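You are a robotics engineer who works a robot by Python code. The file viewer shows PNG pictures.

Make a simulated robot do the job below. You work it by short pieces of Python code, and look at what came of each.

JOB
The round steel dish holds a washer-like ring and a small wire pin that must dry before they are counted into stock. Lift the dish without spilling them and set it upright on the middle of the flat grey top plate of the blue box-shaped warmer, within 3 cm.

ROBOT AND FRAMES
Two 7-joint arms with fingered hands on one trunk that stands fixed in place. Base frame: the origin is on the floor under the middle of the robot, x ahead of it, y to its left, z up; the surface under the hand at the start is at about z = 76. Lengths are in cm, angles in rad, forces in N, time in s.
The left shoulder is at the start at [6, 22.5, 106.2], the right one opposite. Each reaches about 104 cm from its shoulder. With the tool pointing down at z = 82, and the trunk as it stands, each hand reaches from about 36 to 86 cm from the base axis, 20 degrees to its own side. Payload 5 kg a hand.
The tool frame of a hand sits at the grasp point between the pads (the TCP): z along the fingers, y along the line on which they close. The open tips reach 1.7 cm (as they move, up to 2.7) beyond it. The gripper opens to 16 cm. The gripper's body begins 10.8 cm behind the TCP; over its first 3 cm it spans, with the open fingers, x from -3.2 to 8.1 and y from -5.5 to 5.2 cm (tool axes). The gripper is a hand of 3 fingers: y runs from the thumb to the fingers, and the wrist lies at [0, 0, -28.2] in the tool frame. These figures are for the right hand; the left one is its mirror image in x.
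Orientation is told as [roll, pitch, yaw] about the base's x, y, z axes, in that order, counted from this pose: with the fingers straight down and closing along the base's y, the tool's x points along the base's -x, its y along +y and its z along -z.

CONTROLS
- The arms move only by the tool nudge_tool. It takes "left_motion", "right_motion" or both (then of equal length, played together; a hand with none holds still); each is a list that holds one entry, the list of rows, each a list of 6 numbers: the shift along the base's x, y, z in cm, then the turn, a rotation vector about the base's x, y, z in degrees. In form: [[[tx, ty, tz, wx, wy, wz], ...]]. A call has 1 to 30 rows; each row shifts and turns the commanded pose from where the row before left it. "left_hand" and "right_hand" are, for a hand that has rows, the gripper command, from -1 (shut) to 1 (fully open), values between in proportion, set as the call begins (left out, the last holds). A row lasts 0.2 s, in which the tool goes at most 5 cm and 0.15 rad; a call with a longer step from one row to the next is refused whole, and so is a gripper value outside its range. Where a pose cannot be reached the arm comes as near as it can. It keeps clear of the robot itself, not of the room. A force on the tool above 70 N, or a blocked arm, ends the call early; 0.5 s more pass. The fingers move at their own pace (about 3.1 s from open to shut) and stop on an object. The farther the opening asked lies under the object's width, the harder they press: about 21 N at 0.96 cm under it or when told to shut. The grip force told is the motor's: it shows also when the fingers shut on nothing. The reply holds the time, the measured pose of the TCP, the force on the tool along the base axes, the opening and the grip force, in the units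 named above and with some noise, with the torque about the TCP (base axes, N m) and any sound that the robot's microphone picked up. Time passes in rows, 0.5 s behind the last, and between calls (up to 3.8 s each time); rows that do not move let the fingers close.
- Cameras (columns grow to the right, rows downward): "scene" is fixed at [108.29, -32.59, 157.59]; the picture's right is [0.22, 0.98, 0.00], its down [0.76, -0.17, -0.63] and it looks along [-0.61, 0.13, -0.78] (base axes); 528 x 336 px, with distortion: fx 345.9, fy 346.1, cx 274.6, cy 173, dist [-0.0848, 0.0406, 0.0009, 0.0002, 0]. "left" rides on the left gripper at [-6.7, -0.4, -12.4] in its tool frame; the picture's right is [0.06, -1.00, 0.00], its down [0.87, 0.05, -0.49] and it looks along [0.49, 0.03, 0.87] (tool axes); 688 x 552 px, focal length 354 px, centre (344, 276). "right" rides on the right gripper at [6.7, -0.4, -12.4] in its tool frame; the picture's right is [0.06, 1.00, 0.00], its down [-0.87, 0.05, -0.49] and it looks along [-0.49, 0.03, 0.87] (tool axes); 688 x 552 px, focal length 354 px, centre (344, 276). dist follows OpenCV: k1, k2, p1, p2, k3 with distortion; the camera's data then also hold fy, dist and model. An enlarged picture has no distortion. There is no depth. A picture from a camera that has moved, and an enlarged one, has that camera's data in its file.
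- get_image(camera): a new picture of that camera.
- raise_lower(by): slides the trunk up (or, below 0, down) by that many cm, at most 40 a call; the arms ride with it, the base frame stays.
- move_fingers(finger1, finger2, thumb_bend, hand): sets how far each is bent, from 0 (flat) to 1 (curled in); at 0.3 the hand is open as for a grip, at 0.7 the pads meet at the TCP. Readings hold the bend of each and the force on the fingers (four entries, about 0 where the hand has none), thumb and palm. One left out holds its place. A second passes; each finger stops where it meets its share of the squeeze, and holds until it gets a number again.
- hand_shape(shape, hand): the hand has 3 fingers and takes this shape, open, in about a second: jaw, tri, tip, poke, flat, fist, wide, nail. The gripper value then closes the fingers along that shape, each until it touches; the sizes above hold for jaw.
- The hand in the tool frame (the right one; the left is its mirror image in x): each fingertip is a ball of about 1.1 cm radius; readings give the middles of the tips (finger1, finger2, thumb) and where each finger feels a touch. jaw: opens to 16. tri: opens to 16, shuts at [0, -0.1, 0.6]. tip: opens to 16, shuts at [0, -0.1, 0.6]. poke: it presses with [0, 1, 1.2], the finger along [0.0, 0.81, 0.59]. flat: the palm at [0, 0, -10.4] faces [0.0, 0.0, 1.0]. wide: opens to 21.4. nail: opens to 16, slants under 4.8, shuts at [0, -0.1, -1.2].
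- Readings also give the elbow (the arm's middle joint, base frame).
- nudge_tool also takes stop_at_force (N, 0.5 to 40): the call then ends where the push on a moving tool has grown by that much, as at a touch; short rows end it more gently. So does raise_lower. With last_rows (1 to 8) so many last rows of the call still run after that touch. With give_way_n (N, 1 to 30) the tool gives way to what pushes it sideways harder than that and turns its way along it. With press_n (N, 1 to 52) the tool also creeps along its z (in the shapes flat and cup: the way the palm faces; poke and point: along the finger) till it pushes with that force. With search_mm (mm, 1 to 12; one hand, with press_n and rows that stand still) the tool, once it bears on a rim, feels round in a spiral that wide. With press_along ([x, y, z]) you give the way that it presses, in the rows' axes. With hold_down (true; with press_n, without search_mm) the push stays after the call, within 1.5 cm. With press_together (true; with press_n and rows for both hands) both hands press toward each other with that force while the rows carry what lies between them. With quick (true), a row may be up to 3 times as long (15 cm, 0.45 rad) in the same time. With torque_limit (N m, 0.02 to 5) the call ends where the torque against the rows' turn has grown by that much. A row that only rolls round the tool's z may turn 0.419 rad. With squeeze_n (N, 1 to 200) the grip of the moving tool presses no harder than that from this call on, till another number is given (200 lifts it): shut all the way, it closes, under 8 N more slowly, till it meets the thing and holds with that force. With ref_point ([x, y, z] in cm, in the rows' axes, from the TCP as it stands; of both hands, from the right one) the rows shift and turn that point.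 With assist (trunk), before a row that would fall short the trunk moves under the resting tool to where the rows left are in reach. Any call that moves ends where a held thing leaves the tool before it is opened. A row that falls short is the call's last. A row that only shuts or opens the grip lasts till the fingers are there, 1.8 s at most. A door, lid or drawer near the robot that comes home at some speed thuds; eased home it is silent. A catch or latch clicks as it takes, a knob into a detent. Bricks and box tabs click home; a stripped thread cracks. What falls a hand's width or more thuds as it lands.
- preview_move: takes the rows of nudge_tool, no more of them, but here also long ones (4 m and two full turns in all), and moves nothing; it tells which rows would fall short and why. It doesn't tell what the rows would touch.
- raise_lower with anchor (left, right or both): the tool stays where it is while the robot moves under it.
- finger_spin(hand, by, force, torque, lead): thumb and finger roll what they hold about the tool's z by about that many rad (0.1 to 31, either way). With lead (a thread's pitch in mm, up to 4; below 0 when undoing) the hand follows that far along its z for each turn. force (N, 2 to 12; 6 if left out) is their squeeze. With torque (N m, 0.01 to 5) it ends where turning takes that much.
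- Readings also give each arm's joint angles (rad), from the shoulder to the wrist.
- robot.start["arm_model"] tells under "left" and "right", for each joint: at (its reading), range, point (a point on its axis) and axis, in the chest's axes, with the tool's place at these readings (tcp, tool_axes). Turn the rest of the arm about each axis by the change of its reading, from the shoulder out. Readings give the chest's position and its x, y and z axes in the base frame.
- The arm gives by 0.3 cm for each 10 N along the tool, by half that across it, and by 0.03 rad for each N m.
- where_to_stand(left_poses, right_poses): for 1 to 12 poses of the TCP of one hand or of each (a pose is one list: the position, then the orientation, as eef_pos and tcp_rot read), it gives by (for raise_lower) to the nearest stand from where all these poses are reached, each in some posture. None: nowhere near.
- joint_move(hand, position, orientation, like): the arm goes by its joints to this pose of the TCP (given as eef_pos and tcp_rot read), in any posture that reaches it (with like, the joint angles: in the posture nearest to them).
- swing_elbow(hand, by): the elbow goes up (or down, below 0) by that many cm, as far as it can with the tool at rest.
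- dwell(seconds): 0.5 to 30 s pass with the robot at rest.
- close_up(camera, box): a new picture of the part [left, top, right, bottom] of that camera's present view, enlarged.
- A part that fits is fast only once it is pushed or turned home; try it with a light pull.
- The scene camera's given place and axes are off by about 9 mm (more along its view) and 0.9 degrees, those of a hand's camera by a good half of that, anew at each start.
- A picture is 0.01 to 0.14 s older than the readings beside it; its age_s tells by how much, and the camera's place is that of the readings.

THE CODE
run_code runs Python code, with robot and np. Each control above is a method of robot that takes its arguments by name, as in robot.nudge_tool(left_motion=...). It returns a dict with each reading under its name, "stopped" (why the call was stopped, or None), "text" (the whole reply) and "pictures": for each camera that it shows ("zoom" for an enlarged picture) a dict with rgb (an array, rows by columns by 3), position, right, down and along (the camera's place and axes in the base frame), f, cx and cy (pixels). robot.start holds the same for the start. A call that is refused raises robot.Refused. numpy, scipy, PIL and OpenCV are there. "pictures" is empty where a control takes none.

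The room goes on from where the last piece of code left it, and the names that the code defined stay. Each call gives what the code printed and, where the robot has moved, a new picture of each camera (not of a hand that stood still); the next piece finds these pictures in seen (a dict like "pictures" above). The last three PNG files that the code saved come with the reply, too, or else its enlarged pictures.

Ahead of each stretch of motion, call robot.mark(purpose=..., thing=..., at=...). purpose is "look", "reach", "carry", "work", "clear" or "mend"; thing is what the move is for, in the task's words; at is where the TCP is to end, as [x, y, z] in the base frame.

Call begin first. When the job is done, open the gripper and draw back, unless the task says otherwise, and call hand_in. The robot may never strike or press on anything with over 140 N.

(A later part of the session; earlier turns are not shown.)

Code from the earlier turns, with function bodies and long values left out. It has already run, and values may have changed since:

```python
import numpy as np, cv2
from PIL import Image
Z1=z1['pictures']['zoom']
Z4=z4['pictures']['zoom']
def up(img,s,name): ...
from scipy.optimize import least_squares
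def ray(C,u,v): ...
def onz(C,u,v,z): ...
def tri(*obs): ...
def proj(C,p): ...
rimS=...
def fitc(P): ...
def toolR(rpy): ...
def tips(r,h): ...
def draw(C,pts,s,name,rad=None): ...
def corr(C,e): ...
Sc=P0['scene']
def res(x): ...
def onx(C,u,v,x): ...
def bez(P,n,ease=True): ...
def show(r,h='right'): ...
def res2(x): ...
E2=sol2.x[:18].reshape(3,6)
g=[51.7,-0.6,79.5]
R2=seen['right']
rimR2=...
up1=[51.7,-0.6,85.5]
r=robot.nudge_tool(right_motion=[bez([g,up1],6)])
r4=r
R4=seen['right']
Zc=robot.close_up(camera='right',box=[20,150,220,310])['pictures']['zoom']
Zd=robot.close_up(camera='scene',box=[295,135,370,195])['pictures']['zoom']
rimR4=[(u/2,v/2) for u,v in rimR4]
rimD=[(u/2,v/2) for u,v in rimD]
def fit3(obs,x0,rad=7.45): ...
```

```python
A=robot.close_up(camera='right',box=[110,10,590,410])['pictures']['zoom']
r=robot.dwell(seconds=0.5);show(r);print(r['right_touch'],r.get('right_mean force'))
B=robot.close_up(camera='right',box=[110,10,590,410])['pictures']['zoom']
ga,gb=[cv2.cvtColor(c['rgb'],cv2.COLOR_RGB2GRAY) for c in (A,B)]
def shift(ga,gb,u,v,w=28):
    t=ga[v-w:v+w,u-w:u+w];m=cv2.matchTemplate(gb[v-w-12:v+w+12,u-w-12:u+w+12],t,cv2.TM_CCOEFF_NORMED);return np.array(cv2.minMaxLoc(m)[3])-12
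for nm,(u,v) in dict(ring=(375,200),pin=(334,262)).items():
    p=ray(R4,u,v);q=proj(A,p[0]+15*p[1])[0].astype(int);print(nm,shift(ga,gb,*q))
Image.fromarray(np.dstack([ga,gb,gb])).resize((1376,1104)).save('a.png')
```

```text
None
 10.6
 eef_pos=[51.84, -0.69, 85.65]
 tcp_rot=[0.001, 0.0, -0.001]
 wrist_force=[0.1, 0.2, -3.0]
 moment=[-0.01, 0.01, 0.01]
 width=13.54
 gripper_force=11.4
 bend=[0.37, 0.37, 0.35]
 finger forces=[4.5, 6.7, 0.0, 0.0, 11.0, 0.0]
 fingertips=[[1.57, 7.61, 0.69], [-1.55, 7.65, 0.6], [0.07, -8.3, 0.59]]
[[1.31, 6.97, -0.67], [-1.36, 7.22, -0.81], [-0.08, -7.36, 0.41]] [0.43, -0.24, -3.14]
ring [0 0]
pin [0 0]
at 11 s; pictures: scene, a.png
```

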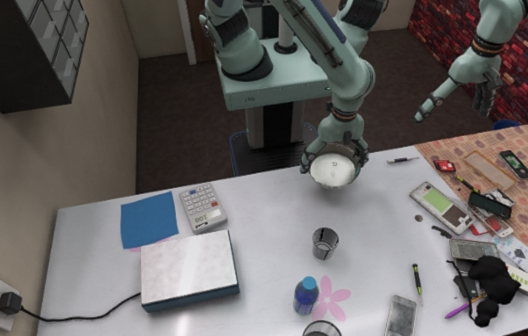

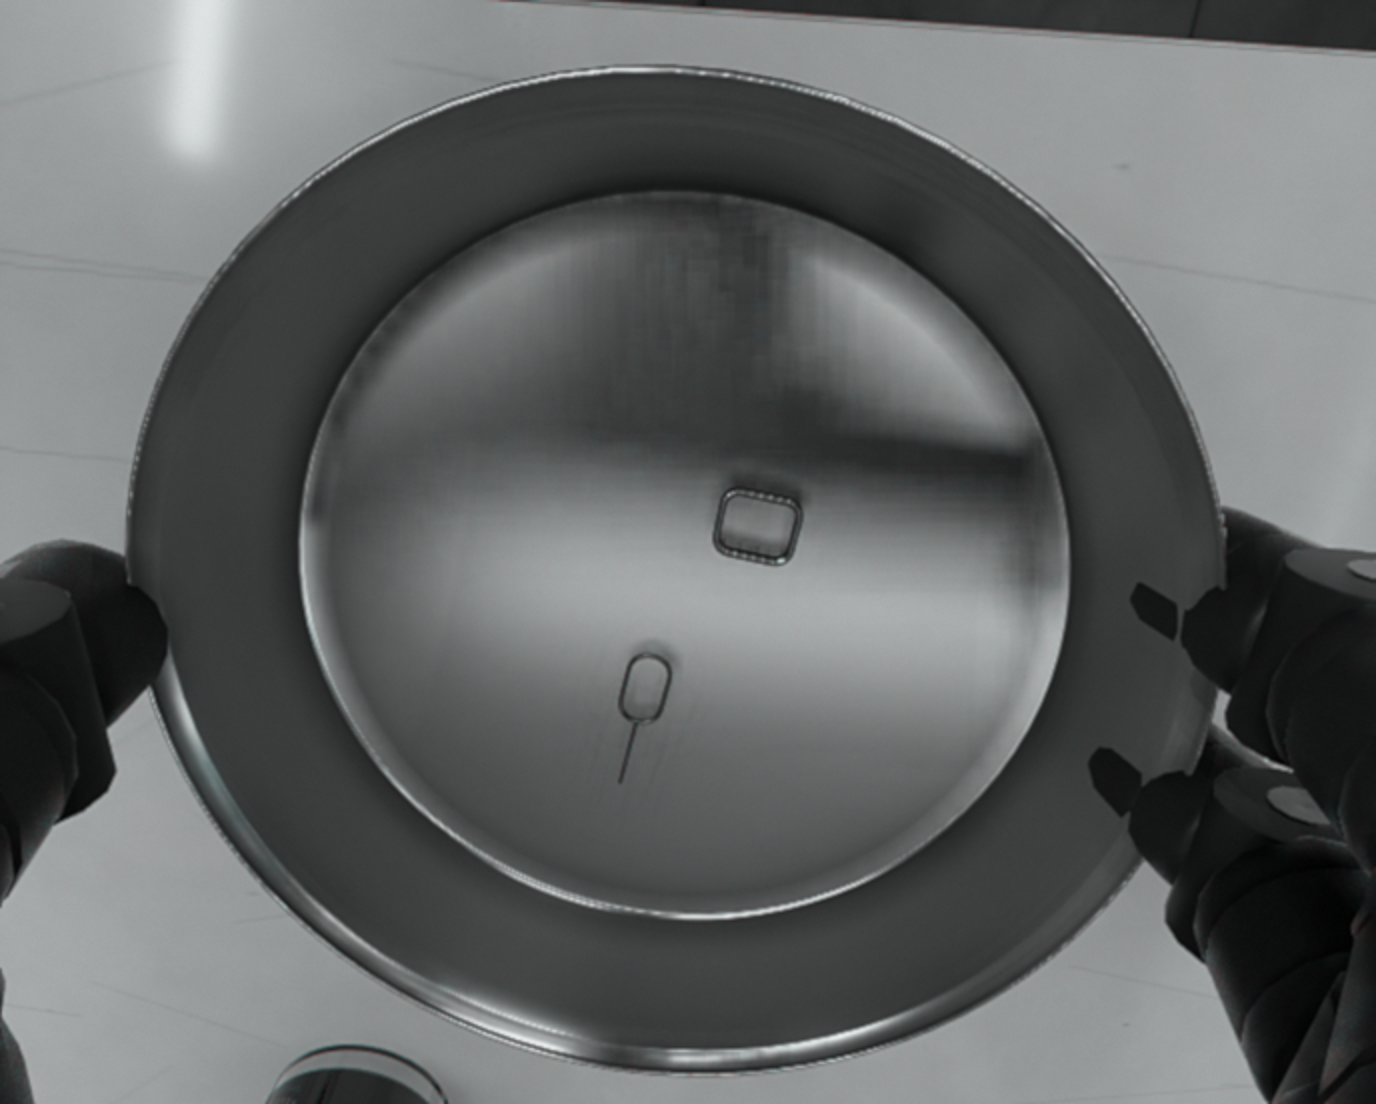

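```python
h2=[70.7,-42.8,88.0]
n=22
rr=bez([up1,[52,-6,91],[66,-38,92],h2],n)
u=np.linspace(0,1,n+1);w=np.diff(3*u**2-2*u**3)
for row,k in zip(rr,w): row[3]=float(-4*k);row[4]=float(-1*k)
pv=robot.preview_move(right_motion=[rr]);print(pv['text'])
if 'every row is in reach' in pv['text']:
    robot.mark(purpose='carry',thing='round steel dish',at=h2)
    r=robot.nudge_tool(right_motion=[rr]);show(r);print(r['right_touch']);r5=r
    Zf=robot.close_up(camera='scene',box=[125,205,255,320])['pictures']['zoom']
    up(Zf['rgb'],2.5,'a.png');up(robot.get_image(camera='right')['pictures']['right']['rgb'],2,'b.png')
```

```text
every row is in reach
right fingertips at the last pose, as now bent (base frame): [[69.3, -35.3, 86.8], [72.3, -35.1, 87.0], [70.7, -51.1, 88.1]]
None
 15.4
 eef_pos=[70.7, -42.62, 88.03]
 tcp_rot=[-0.067, -0.02, -0.001]
 wrist_force=[-0.1, 0.3, -3.9]
 moment=[0.0, -0.01, -0.02]
 width=13.68
 gripper_force=12.0
 bend=[0.37, 0.37, 0.35]
 finger forces=[4.4, 7.7, 0.0, 0.0, 11.6, 0.0]
 fingertips=[[1.57, 7.61, 0.69], [-1.53, 7.69, 0.63], [0.07, -8.3, 0.59]]
[[1.35, 7.04, -0.6], [-1.34, 7.11, -0.72], [-0.05, -7.41, 0.4]]
at 15 s; pictures: scene, right, a.png, b.png
```

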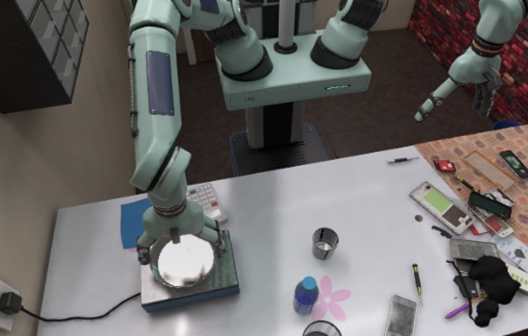

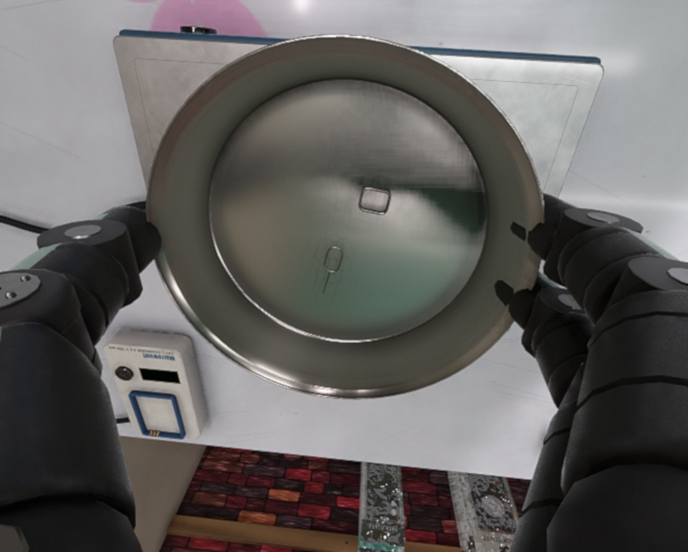

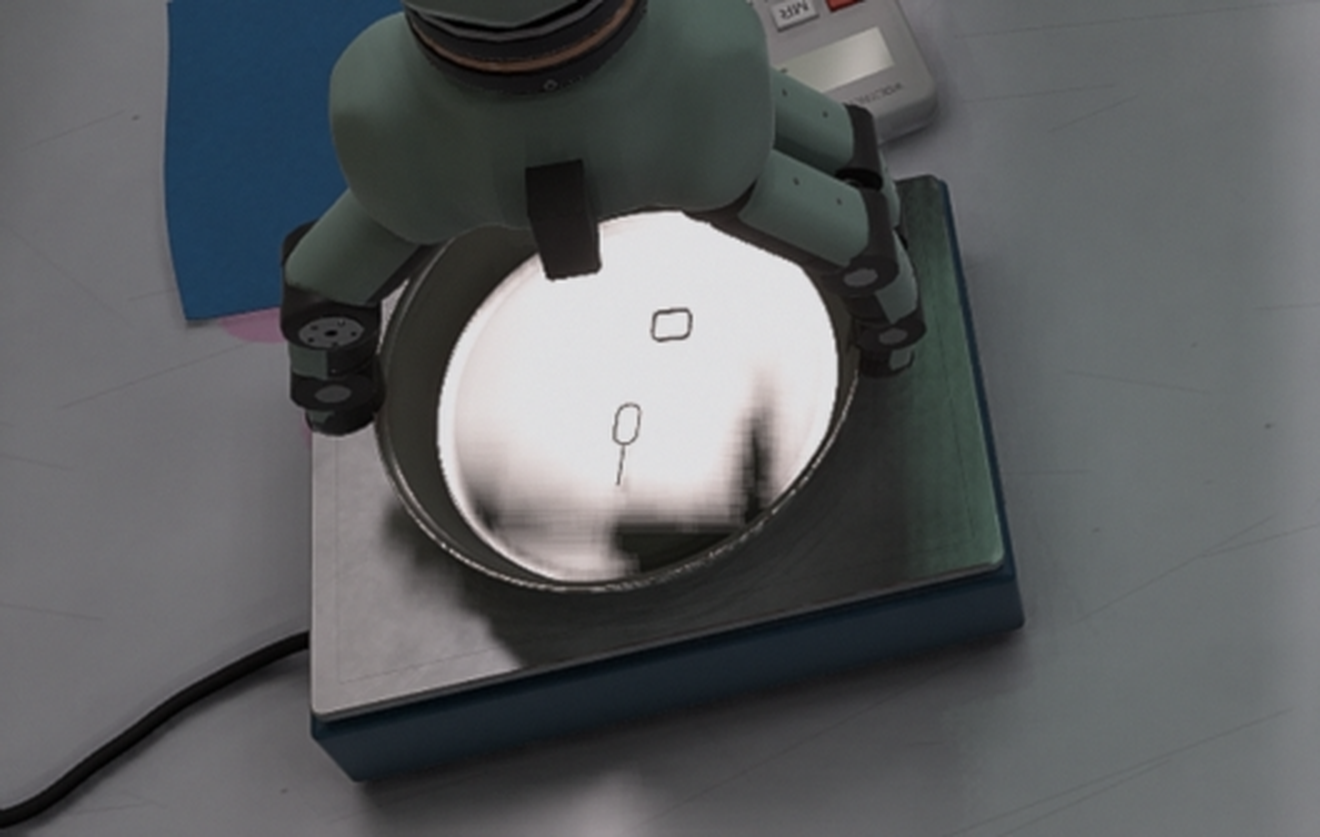

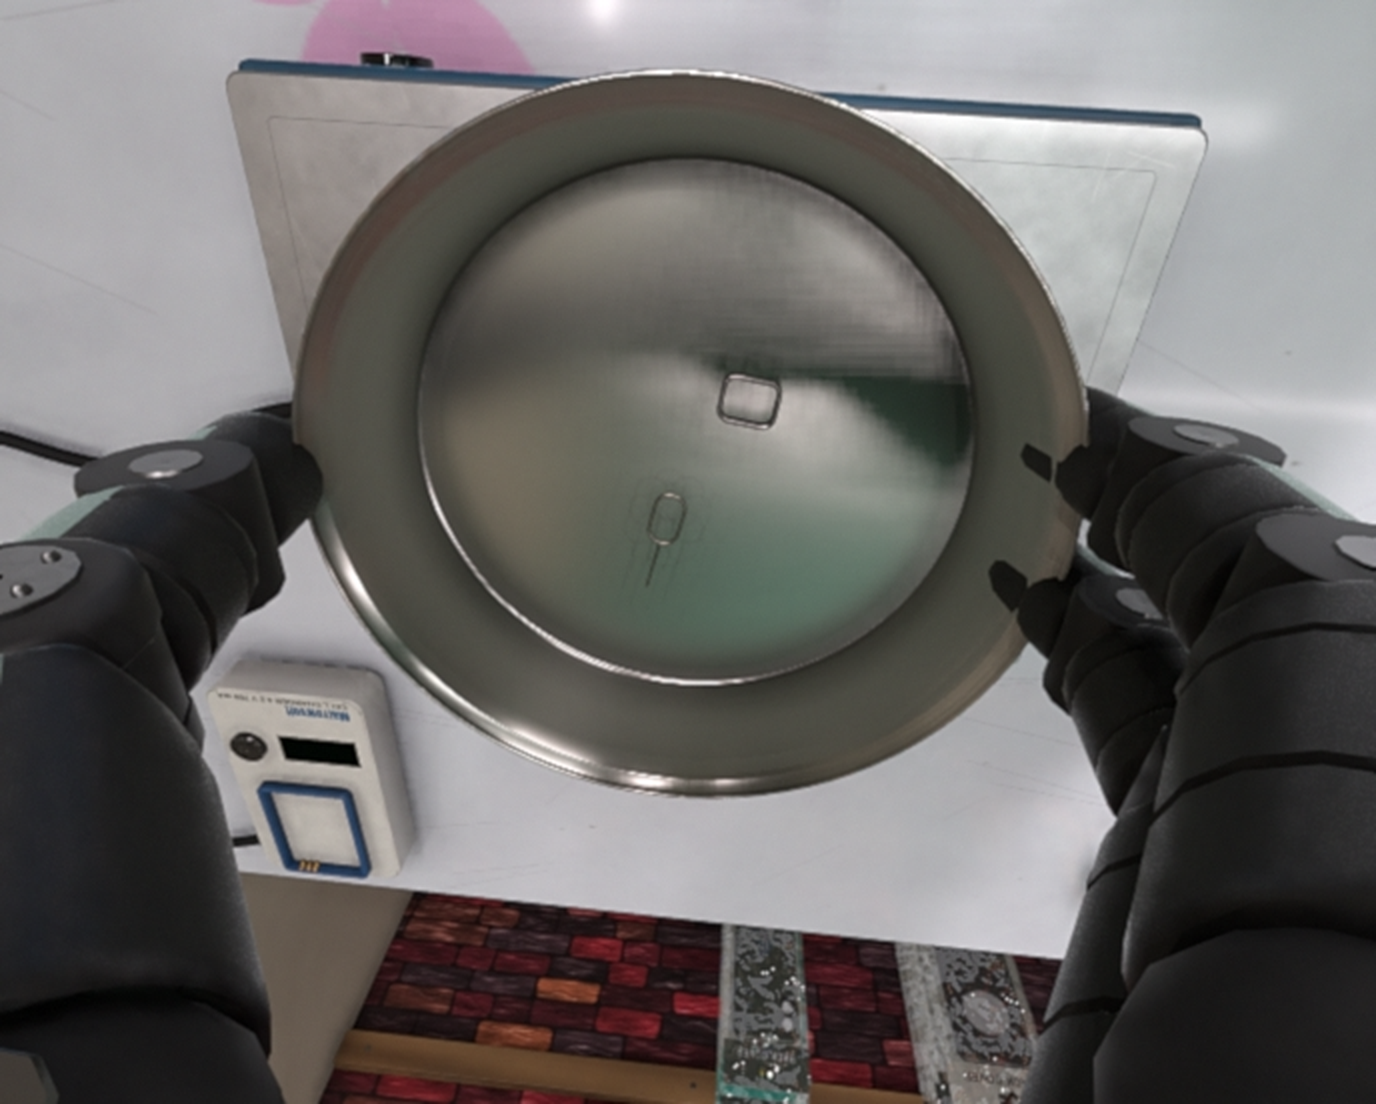

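```python
R5=corr(seen['right'],E2[2]);Zfc=corr(Zf,E2[0]);Z4c=corr(Z4,E2[2])
print(tri((R5,270/2,116/2),(Z4c,108/1.5,258/1.5)),tri((R5,1156/2,171/2),(Z4c,888/1.5,299/1.5)))
print(tri((R5,226/2,70/2),(Z4c,73/1.5,226/1.5)),tri((R5,1210/2,129/2),(Z4c,925/1.5,266/1.5)))
rimF=[(430,256),(392,315),(375,400),(388,470),(440,545),(520,583),(600,591),(700,566),(780,507),(835,435),(858,370)]
rimF=[(u/2.5,v/2.5) for u,v in rimF]
print(fit3([(R5,[(u,v+0.5) for u,v in rimR4]),(Zfc,rimF)],[71,-43,88,0,0]),fit3([(R5,[(u,v+0.5) for u,v in rimR4])],[71,-43,88,0,0]))
print(tips(r5,'right'))
```

```text
(array([ 64.51, -52.6 ,  82.76]), [0.06, 0.06]) (array([ 64.59, -33.28,  82.71]), [0.17, 0.17])
(array([ 63.7 , -53.39,  82.69]), [0.05, 0.05]) (array([ 63.76, -32.39,  82.44]), [0.14, 0.14])
(array([ 71.13, -42.75,  88.34]), array([ 0.7, -0.7]), np.float64(0.103)) (array([ 70.95, -42.89,  88.35]), array([-0.7, -1.8]), np.float64(0.032))
[[ 69.1618187  -35.07172772  86.80090118]
 [ 72.2601909  -34.99098855  86.91739554]
 [ 70.62235296 -50.94080456  87.99561449]]
at 15 s; pictures: none, as the robot has not moved
```

```python
robot.mark(purpose='carry',thing='round steel dish',at=[70.7,-42.8,85.8])
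rows=[[0,0,-d,0,0,0] for d in [0.3,0.5,0.45,0.3,0.2]+[0.13]*10]
r=robot.nudge_tool(right_motion=[rows],stop_at_force=3.0);show(r);print(r['right_touch']);print(r['text'][:300]);r6=r
Zg=robot.close_up(camera='scene',box=[125,205,255,320])['pictures']['zoom'];up(Zg['rgb'],2.5,'a.png')
```

```text
stopped in row 8 (right hand): the force on the tool changed by as much as was asked; the commanded pose now lies on the row's line, as far along as the tool got
 17.5
 eef_pos=[70.84, -42.82, 86.31]
 tcp_rot=[-0.067, -0.019, -0.001]
 wrist_force=[-0.9, 0.0, -0.8]
 moment=[-0.05, -0.01, 0.0]
 width=13.68
 gripper_force=12.1
 bend=[0.37, 0.37, 0.35]
 finger forces=[4.5, 7.4, 0.1, 0.1, 11.5, 0.0]
 fingertips=[[1.57, 7.61, 0.69], [-1.53, 7.69, 0.63], [0.07, -8.3, 0.59]]
[[1.34, 6.96, -0.64], [-1.37, 7.13, -0.71], [-0.09, -7.39, 0.45]]
time: 17.5
left_eef_pos: [54.5, 28.33, 101.11]
left_tcp_rot: [0.001, 0.001, 0.0]
left_wrist_force: [0.2, 0.3, 0.6]
left_moment: [0.01, -0.01, -0.03]
left_width: 15.96
left_gripper_force: 0.2
left_shape: jaw
left_bend: [0.3, 0.3, 0.3]
left_finger forces: [0.1, 0.0, 0.1, 0.1, 0.0, 0.0]
left_fingertips
at 17 s; pictures: scene, right, a.png
```

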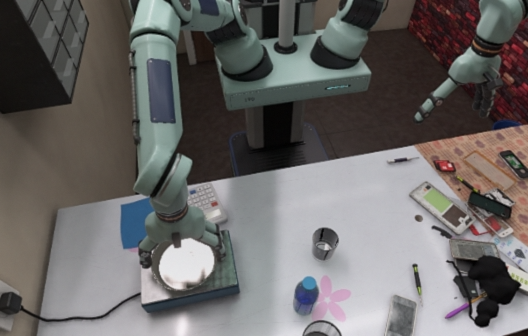

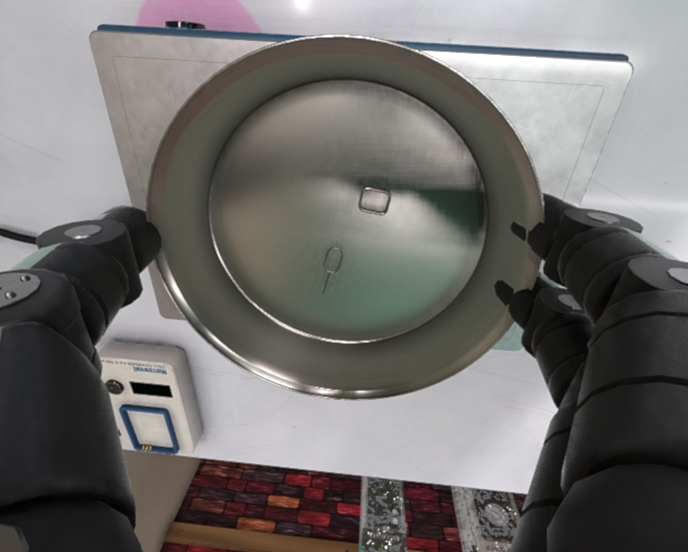

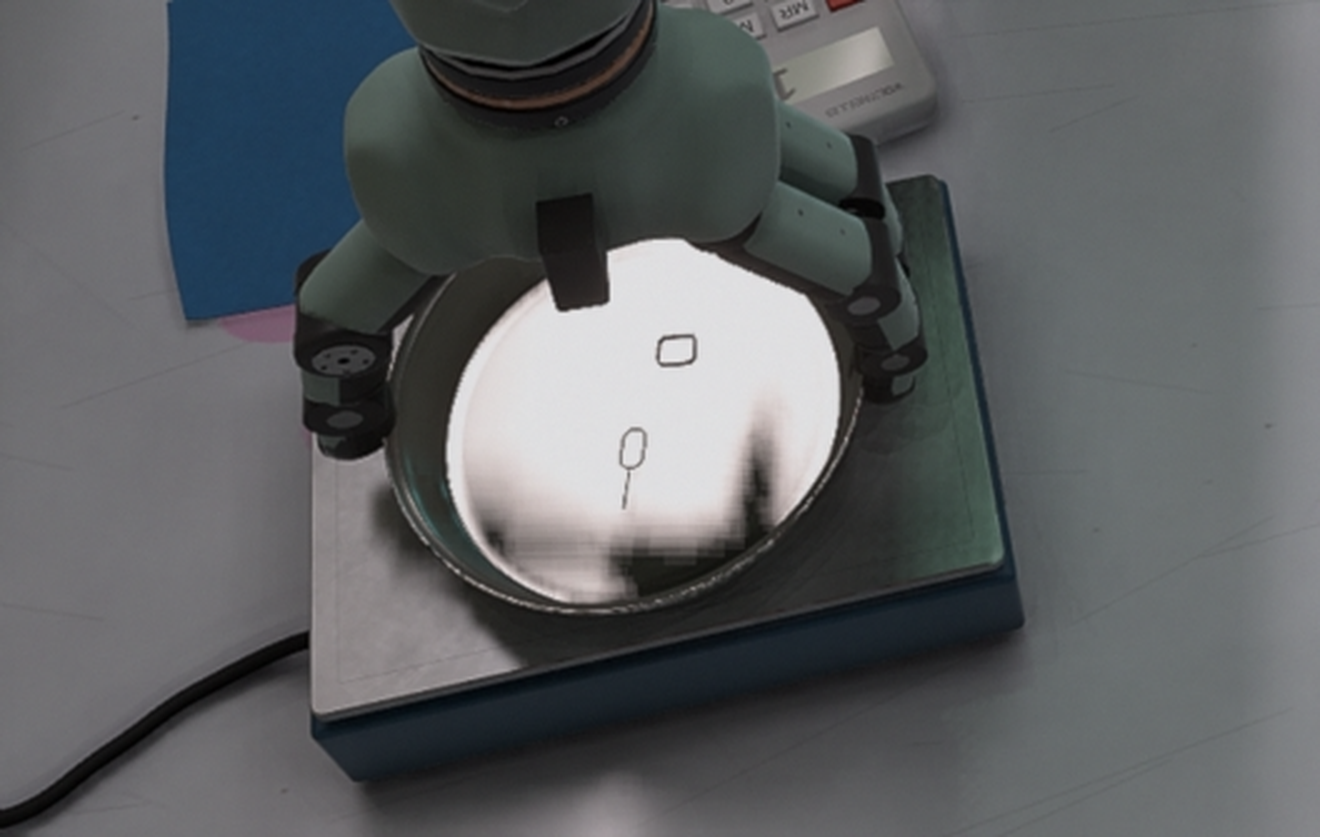

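```python
p=np.array(r6['right_eef_pos']);out=[58,-42.8,102]
robot.mark(purpose='clear',thing='round steel dish',at=out)
r=robot.nudge_tool(right_motion=[[[0,0,0,0,0,0]]],right_hand=0.7);show(r)
if r['right_width']>17 and max(r['right_finger forces'])<1:
    n=11;rr=bez([p,p+[0,0,13],out],n)
    u=np.linspace(0,1,n+1);w=np.diff(3*u**2-2*u**3)
    for row,k in zip(rr,w): row[3]=float(4*k);row[4]=float(1*k)
    r=robot.nudge_tool(right_motion=[rr]);show(r)
Zh=robot.close_up(camera='scene',box=[125,205,255,320])['pictures']['zoom'];up(Zh['rgb'],2.5,'a.png')
R7=robot.get_image(camera='right')['pictures']['right'];up(R7['rgb'],2,'b.png')
```

```text
None
 19.6
 eef_pos=[70.85, -42.82, 86.29]
 tcp_rot=[-0.066, -0.02, 0.0]
 wrist_force=[0.5, 0.4, -0.4]
 moment=[-0.01, -0.01, -0.01]
 width=17.97
 gripper_force=0.2
 bend=[0.22, 0.22, 0.19]
 finger forces=[0.0, 0.1, 0.0, 0.1, 0.1, 0.0]
 fingertips=[[1.45, 10.23, 0.07], [-1.44, 10.08, 0.02], [-0.01, -10.37, -0.15]]
None
 22.1
 eef_pos=[57.81, -42.64, 102.01]
 tcp_rot=[-0.001, -0.002, 0.001]
 wrist_force=[-0.8, 0.2, 1.0]
 moment=[0.0, -0.01, -0.04]
 width=17.98
 gripper_force=0.1
 bend=[0.22, 0.22, 0.19]
 finger forces=[0.0, 0.1, 0.0, 0.0, 0.1, 0.0]
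 fingertips=[[1.45, 10.23, 0.07], [-1.44, 10.08, 0.02], [-0.01, -10.37, -0.15]]
at 22 s; pictures: scene, right, a.png, b.png
```

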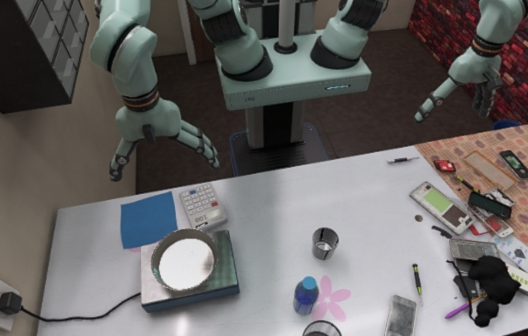

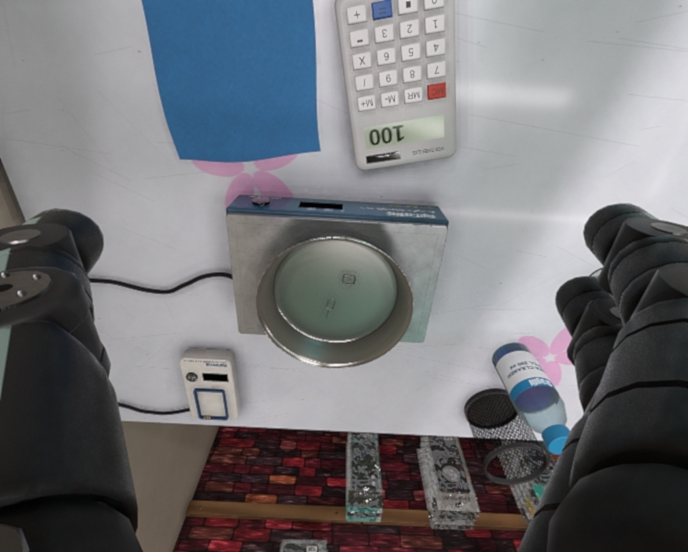

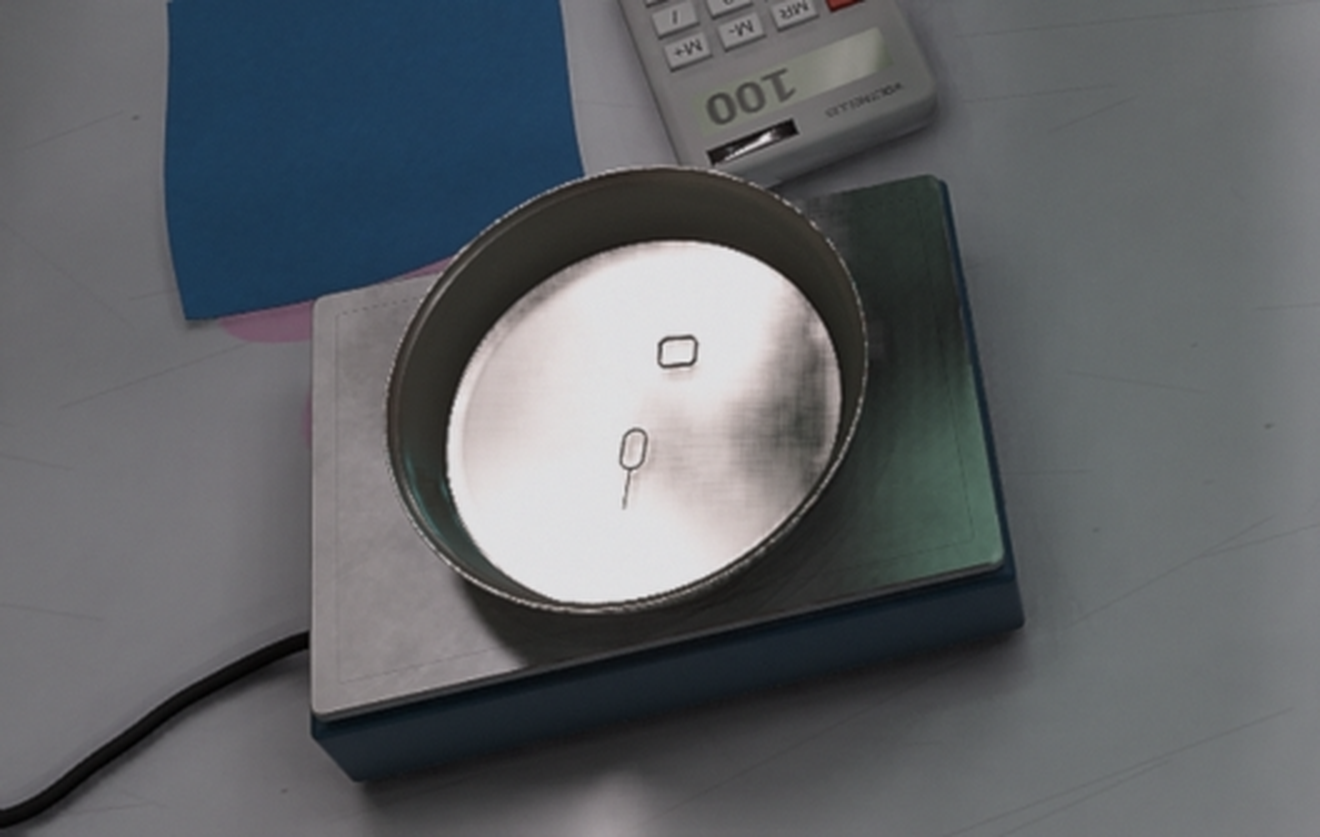

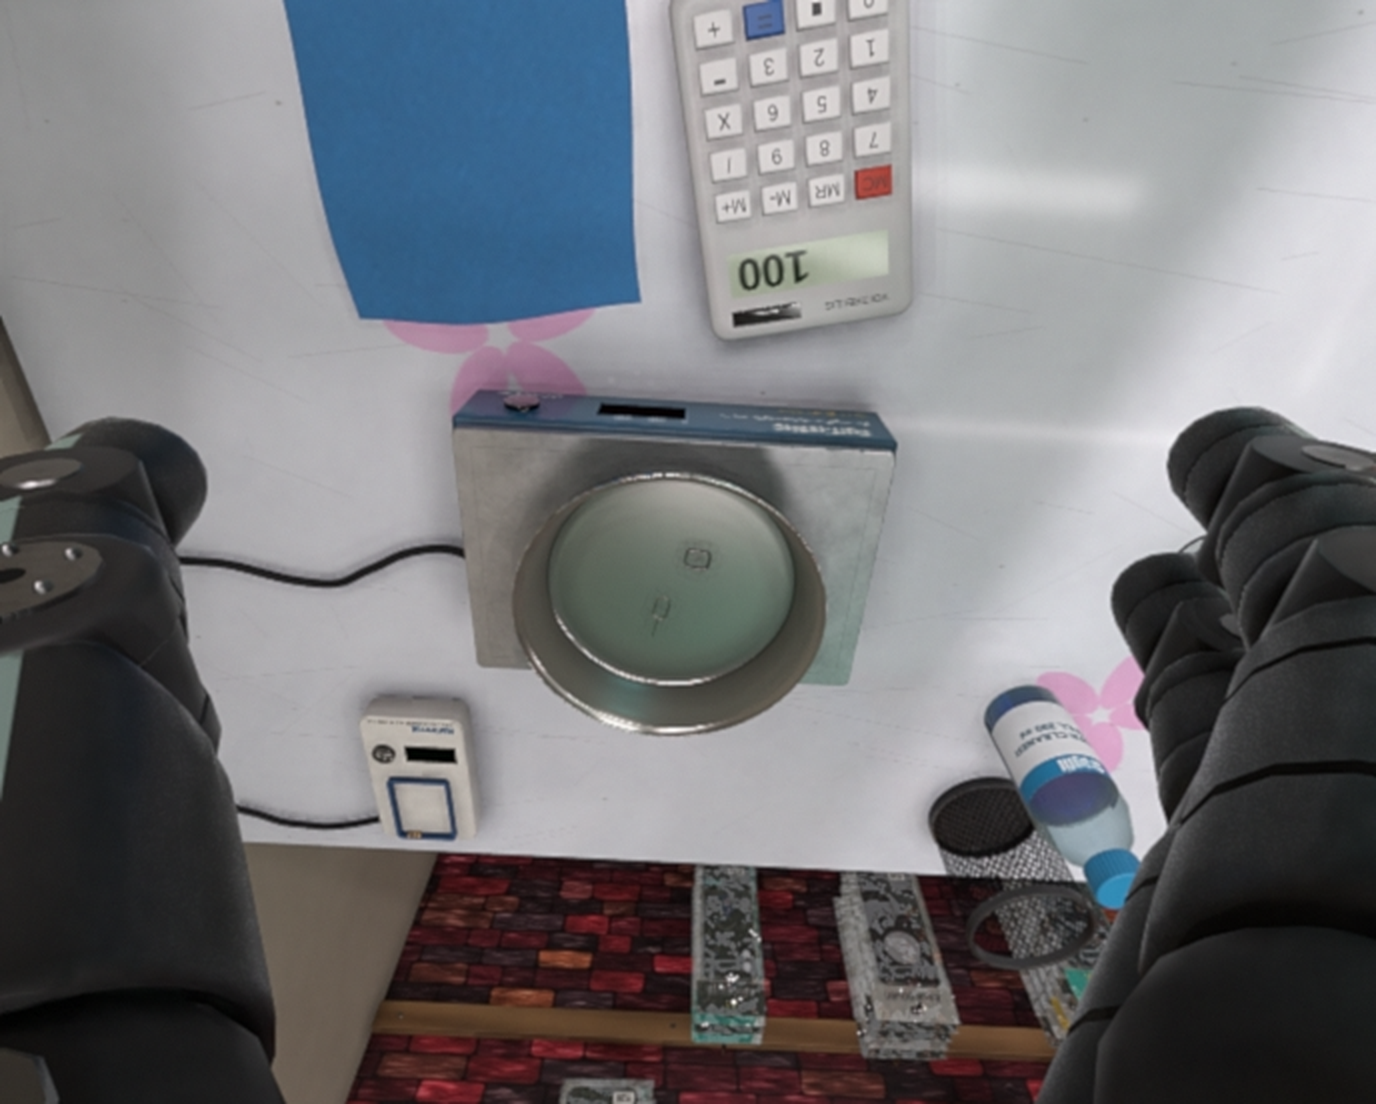

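```python
R7c=corr(R7,E2[2]);Zhc=corr(Zh,E2[0])
a=[(u/2,v/2) for u,v in [(665,473),(740,487),(800,535),(827,605),(805,675),(745,722),(670,735),(590,715),(530,660),(513,600),(540,530),(595,487)]]
b=[(u/2.5,v/2.5) for u,v in [(660,167),(760,185),(835,245),(867,340),(845,440),(780,533),(700,591),(600,612),(500,593),(425,535),(387,430),(415,330),(480,235),(570,180)]]
f=fit3([(R7c,a),(Zhc,b)],[71,-43,86,0,0]);print(f)
pc=np.mean([onz(R7c,u/2,v/2,82.8) for u,v in [(453,427),(895,451),(849,686),(477,667)]],0)
pc2=np.mean([onz(Zhc,u/2.5,v/2.5,82.8) for u,v in [(313,298),(939,174),(1005,563),(311,720)]],0)
print(pc,pc2,np.linalg.norm(f[0][:2]-pc[:2]),np.linalg.norm(f[0][:2]-pc2[:2]))
Image.fromarray(np.vstack([Sc['rgb'],robot.get_image(camera='scene')['pictures']['scene']['rgb']])).resize((1056,1344)).save('a.png')
```

```text
(array([ 71.29, -42.76,  86.74]), array([-0.7, -1.9]), np.float64(0.073))
[ 70.94605326 -42.83969463  82.8       ] [ 71.24446221 -42.90884222  82.8       ] 0.35305891331836936 0.1556524899102161
at 22 s; pictures: a.png
```

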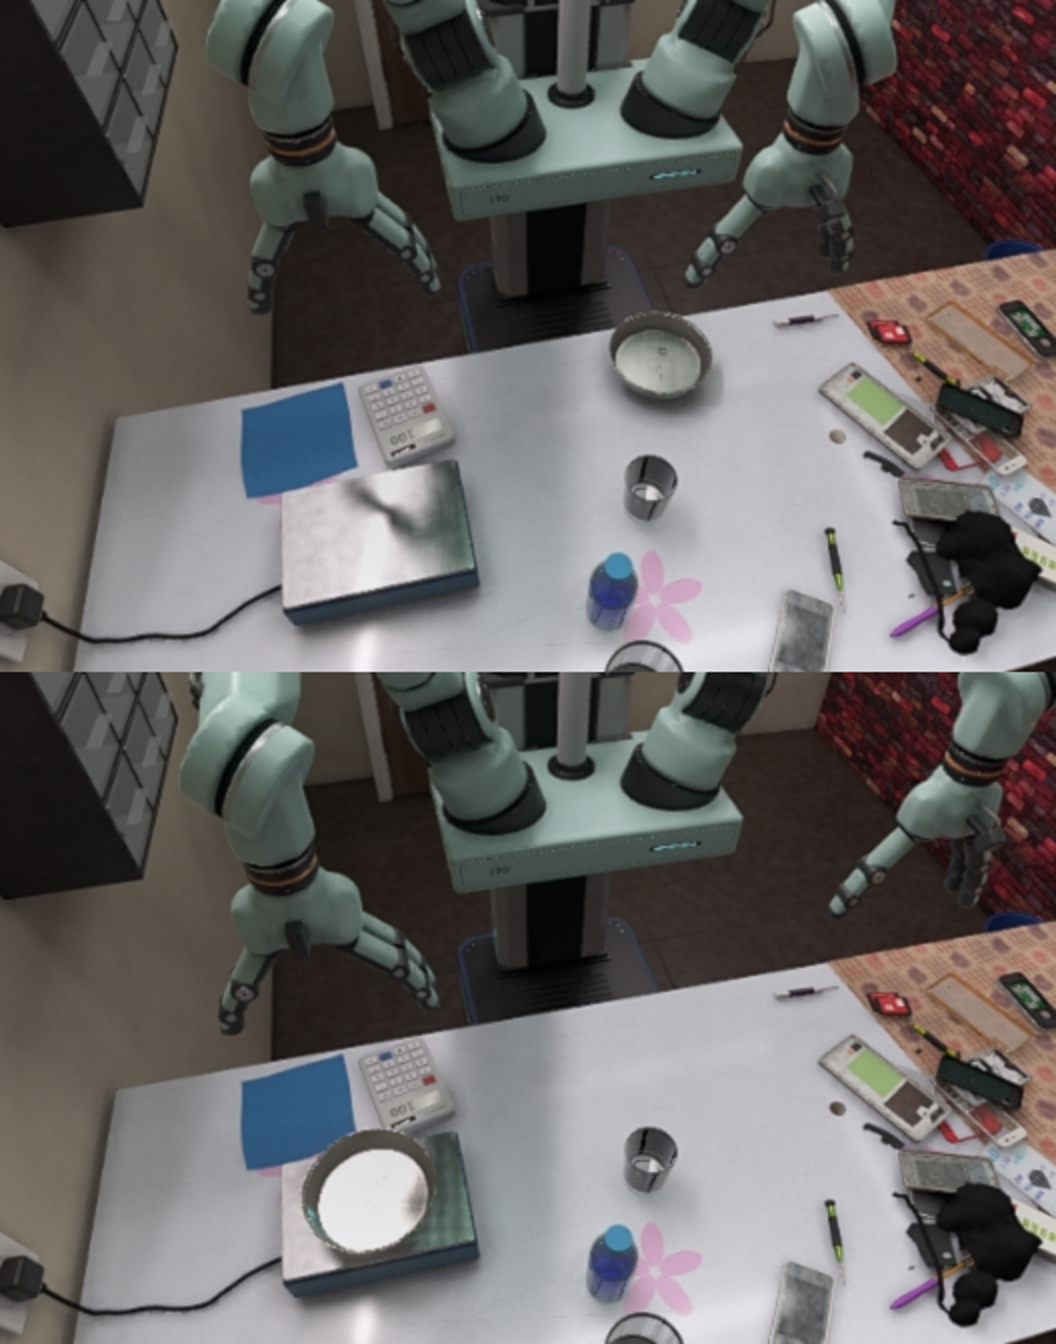

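Request:
hand_in()

```text
Handed in.
```

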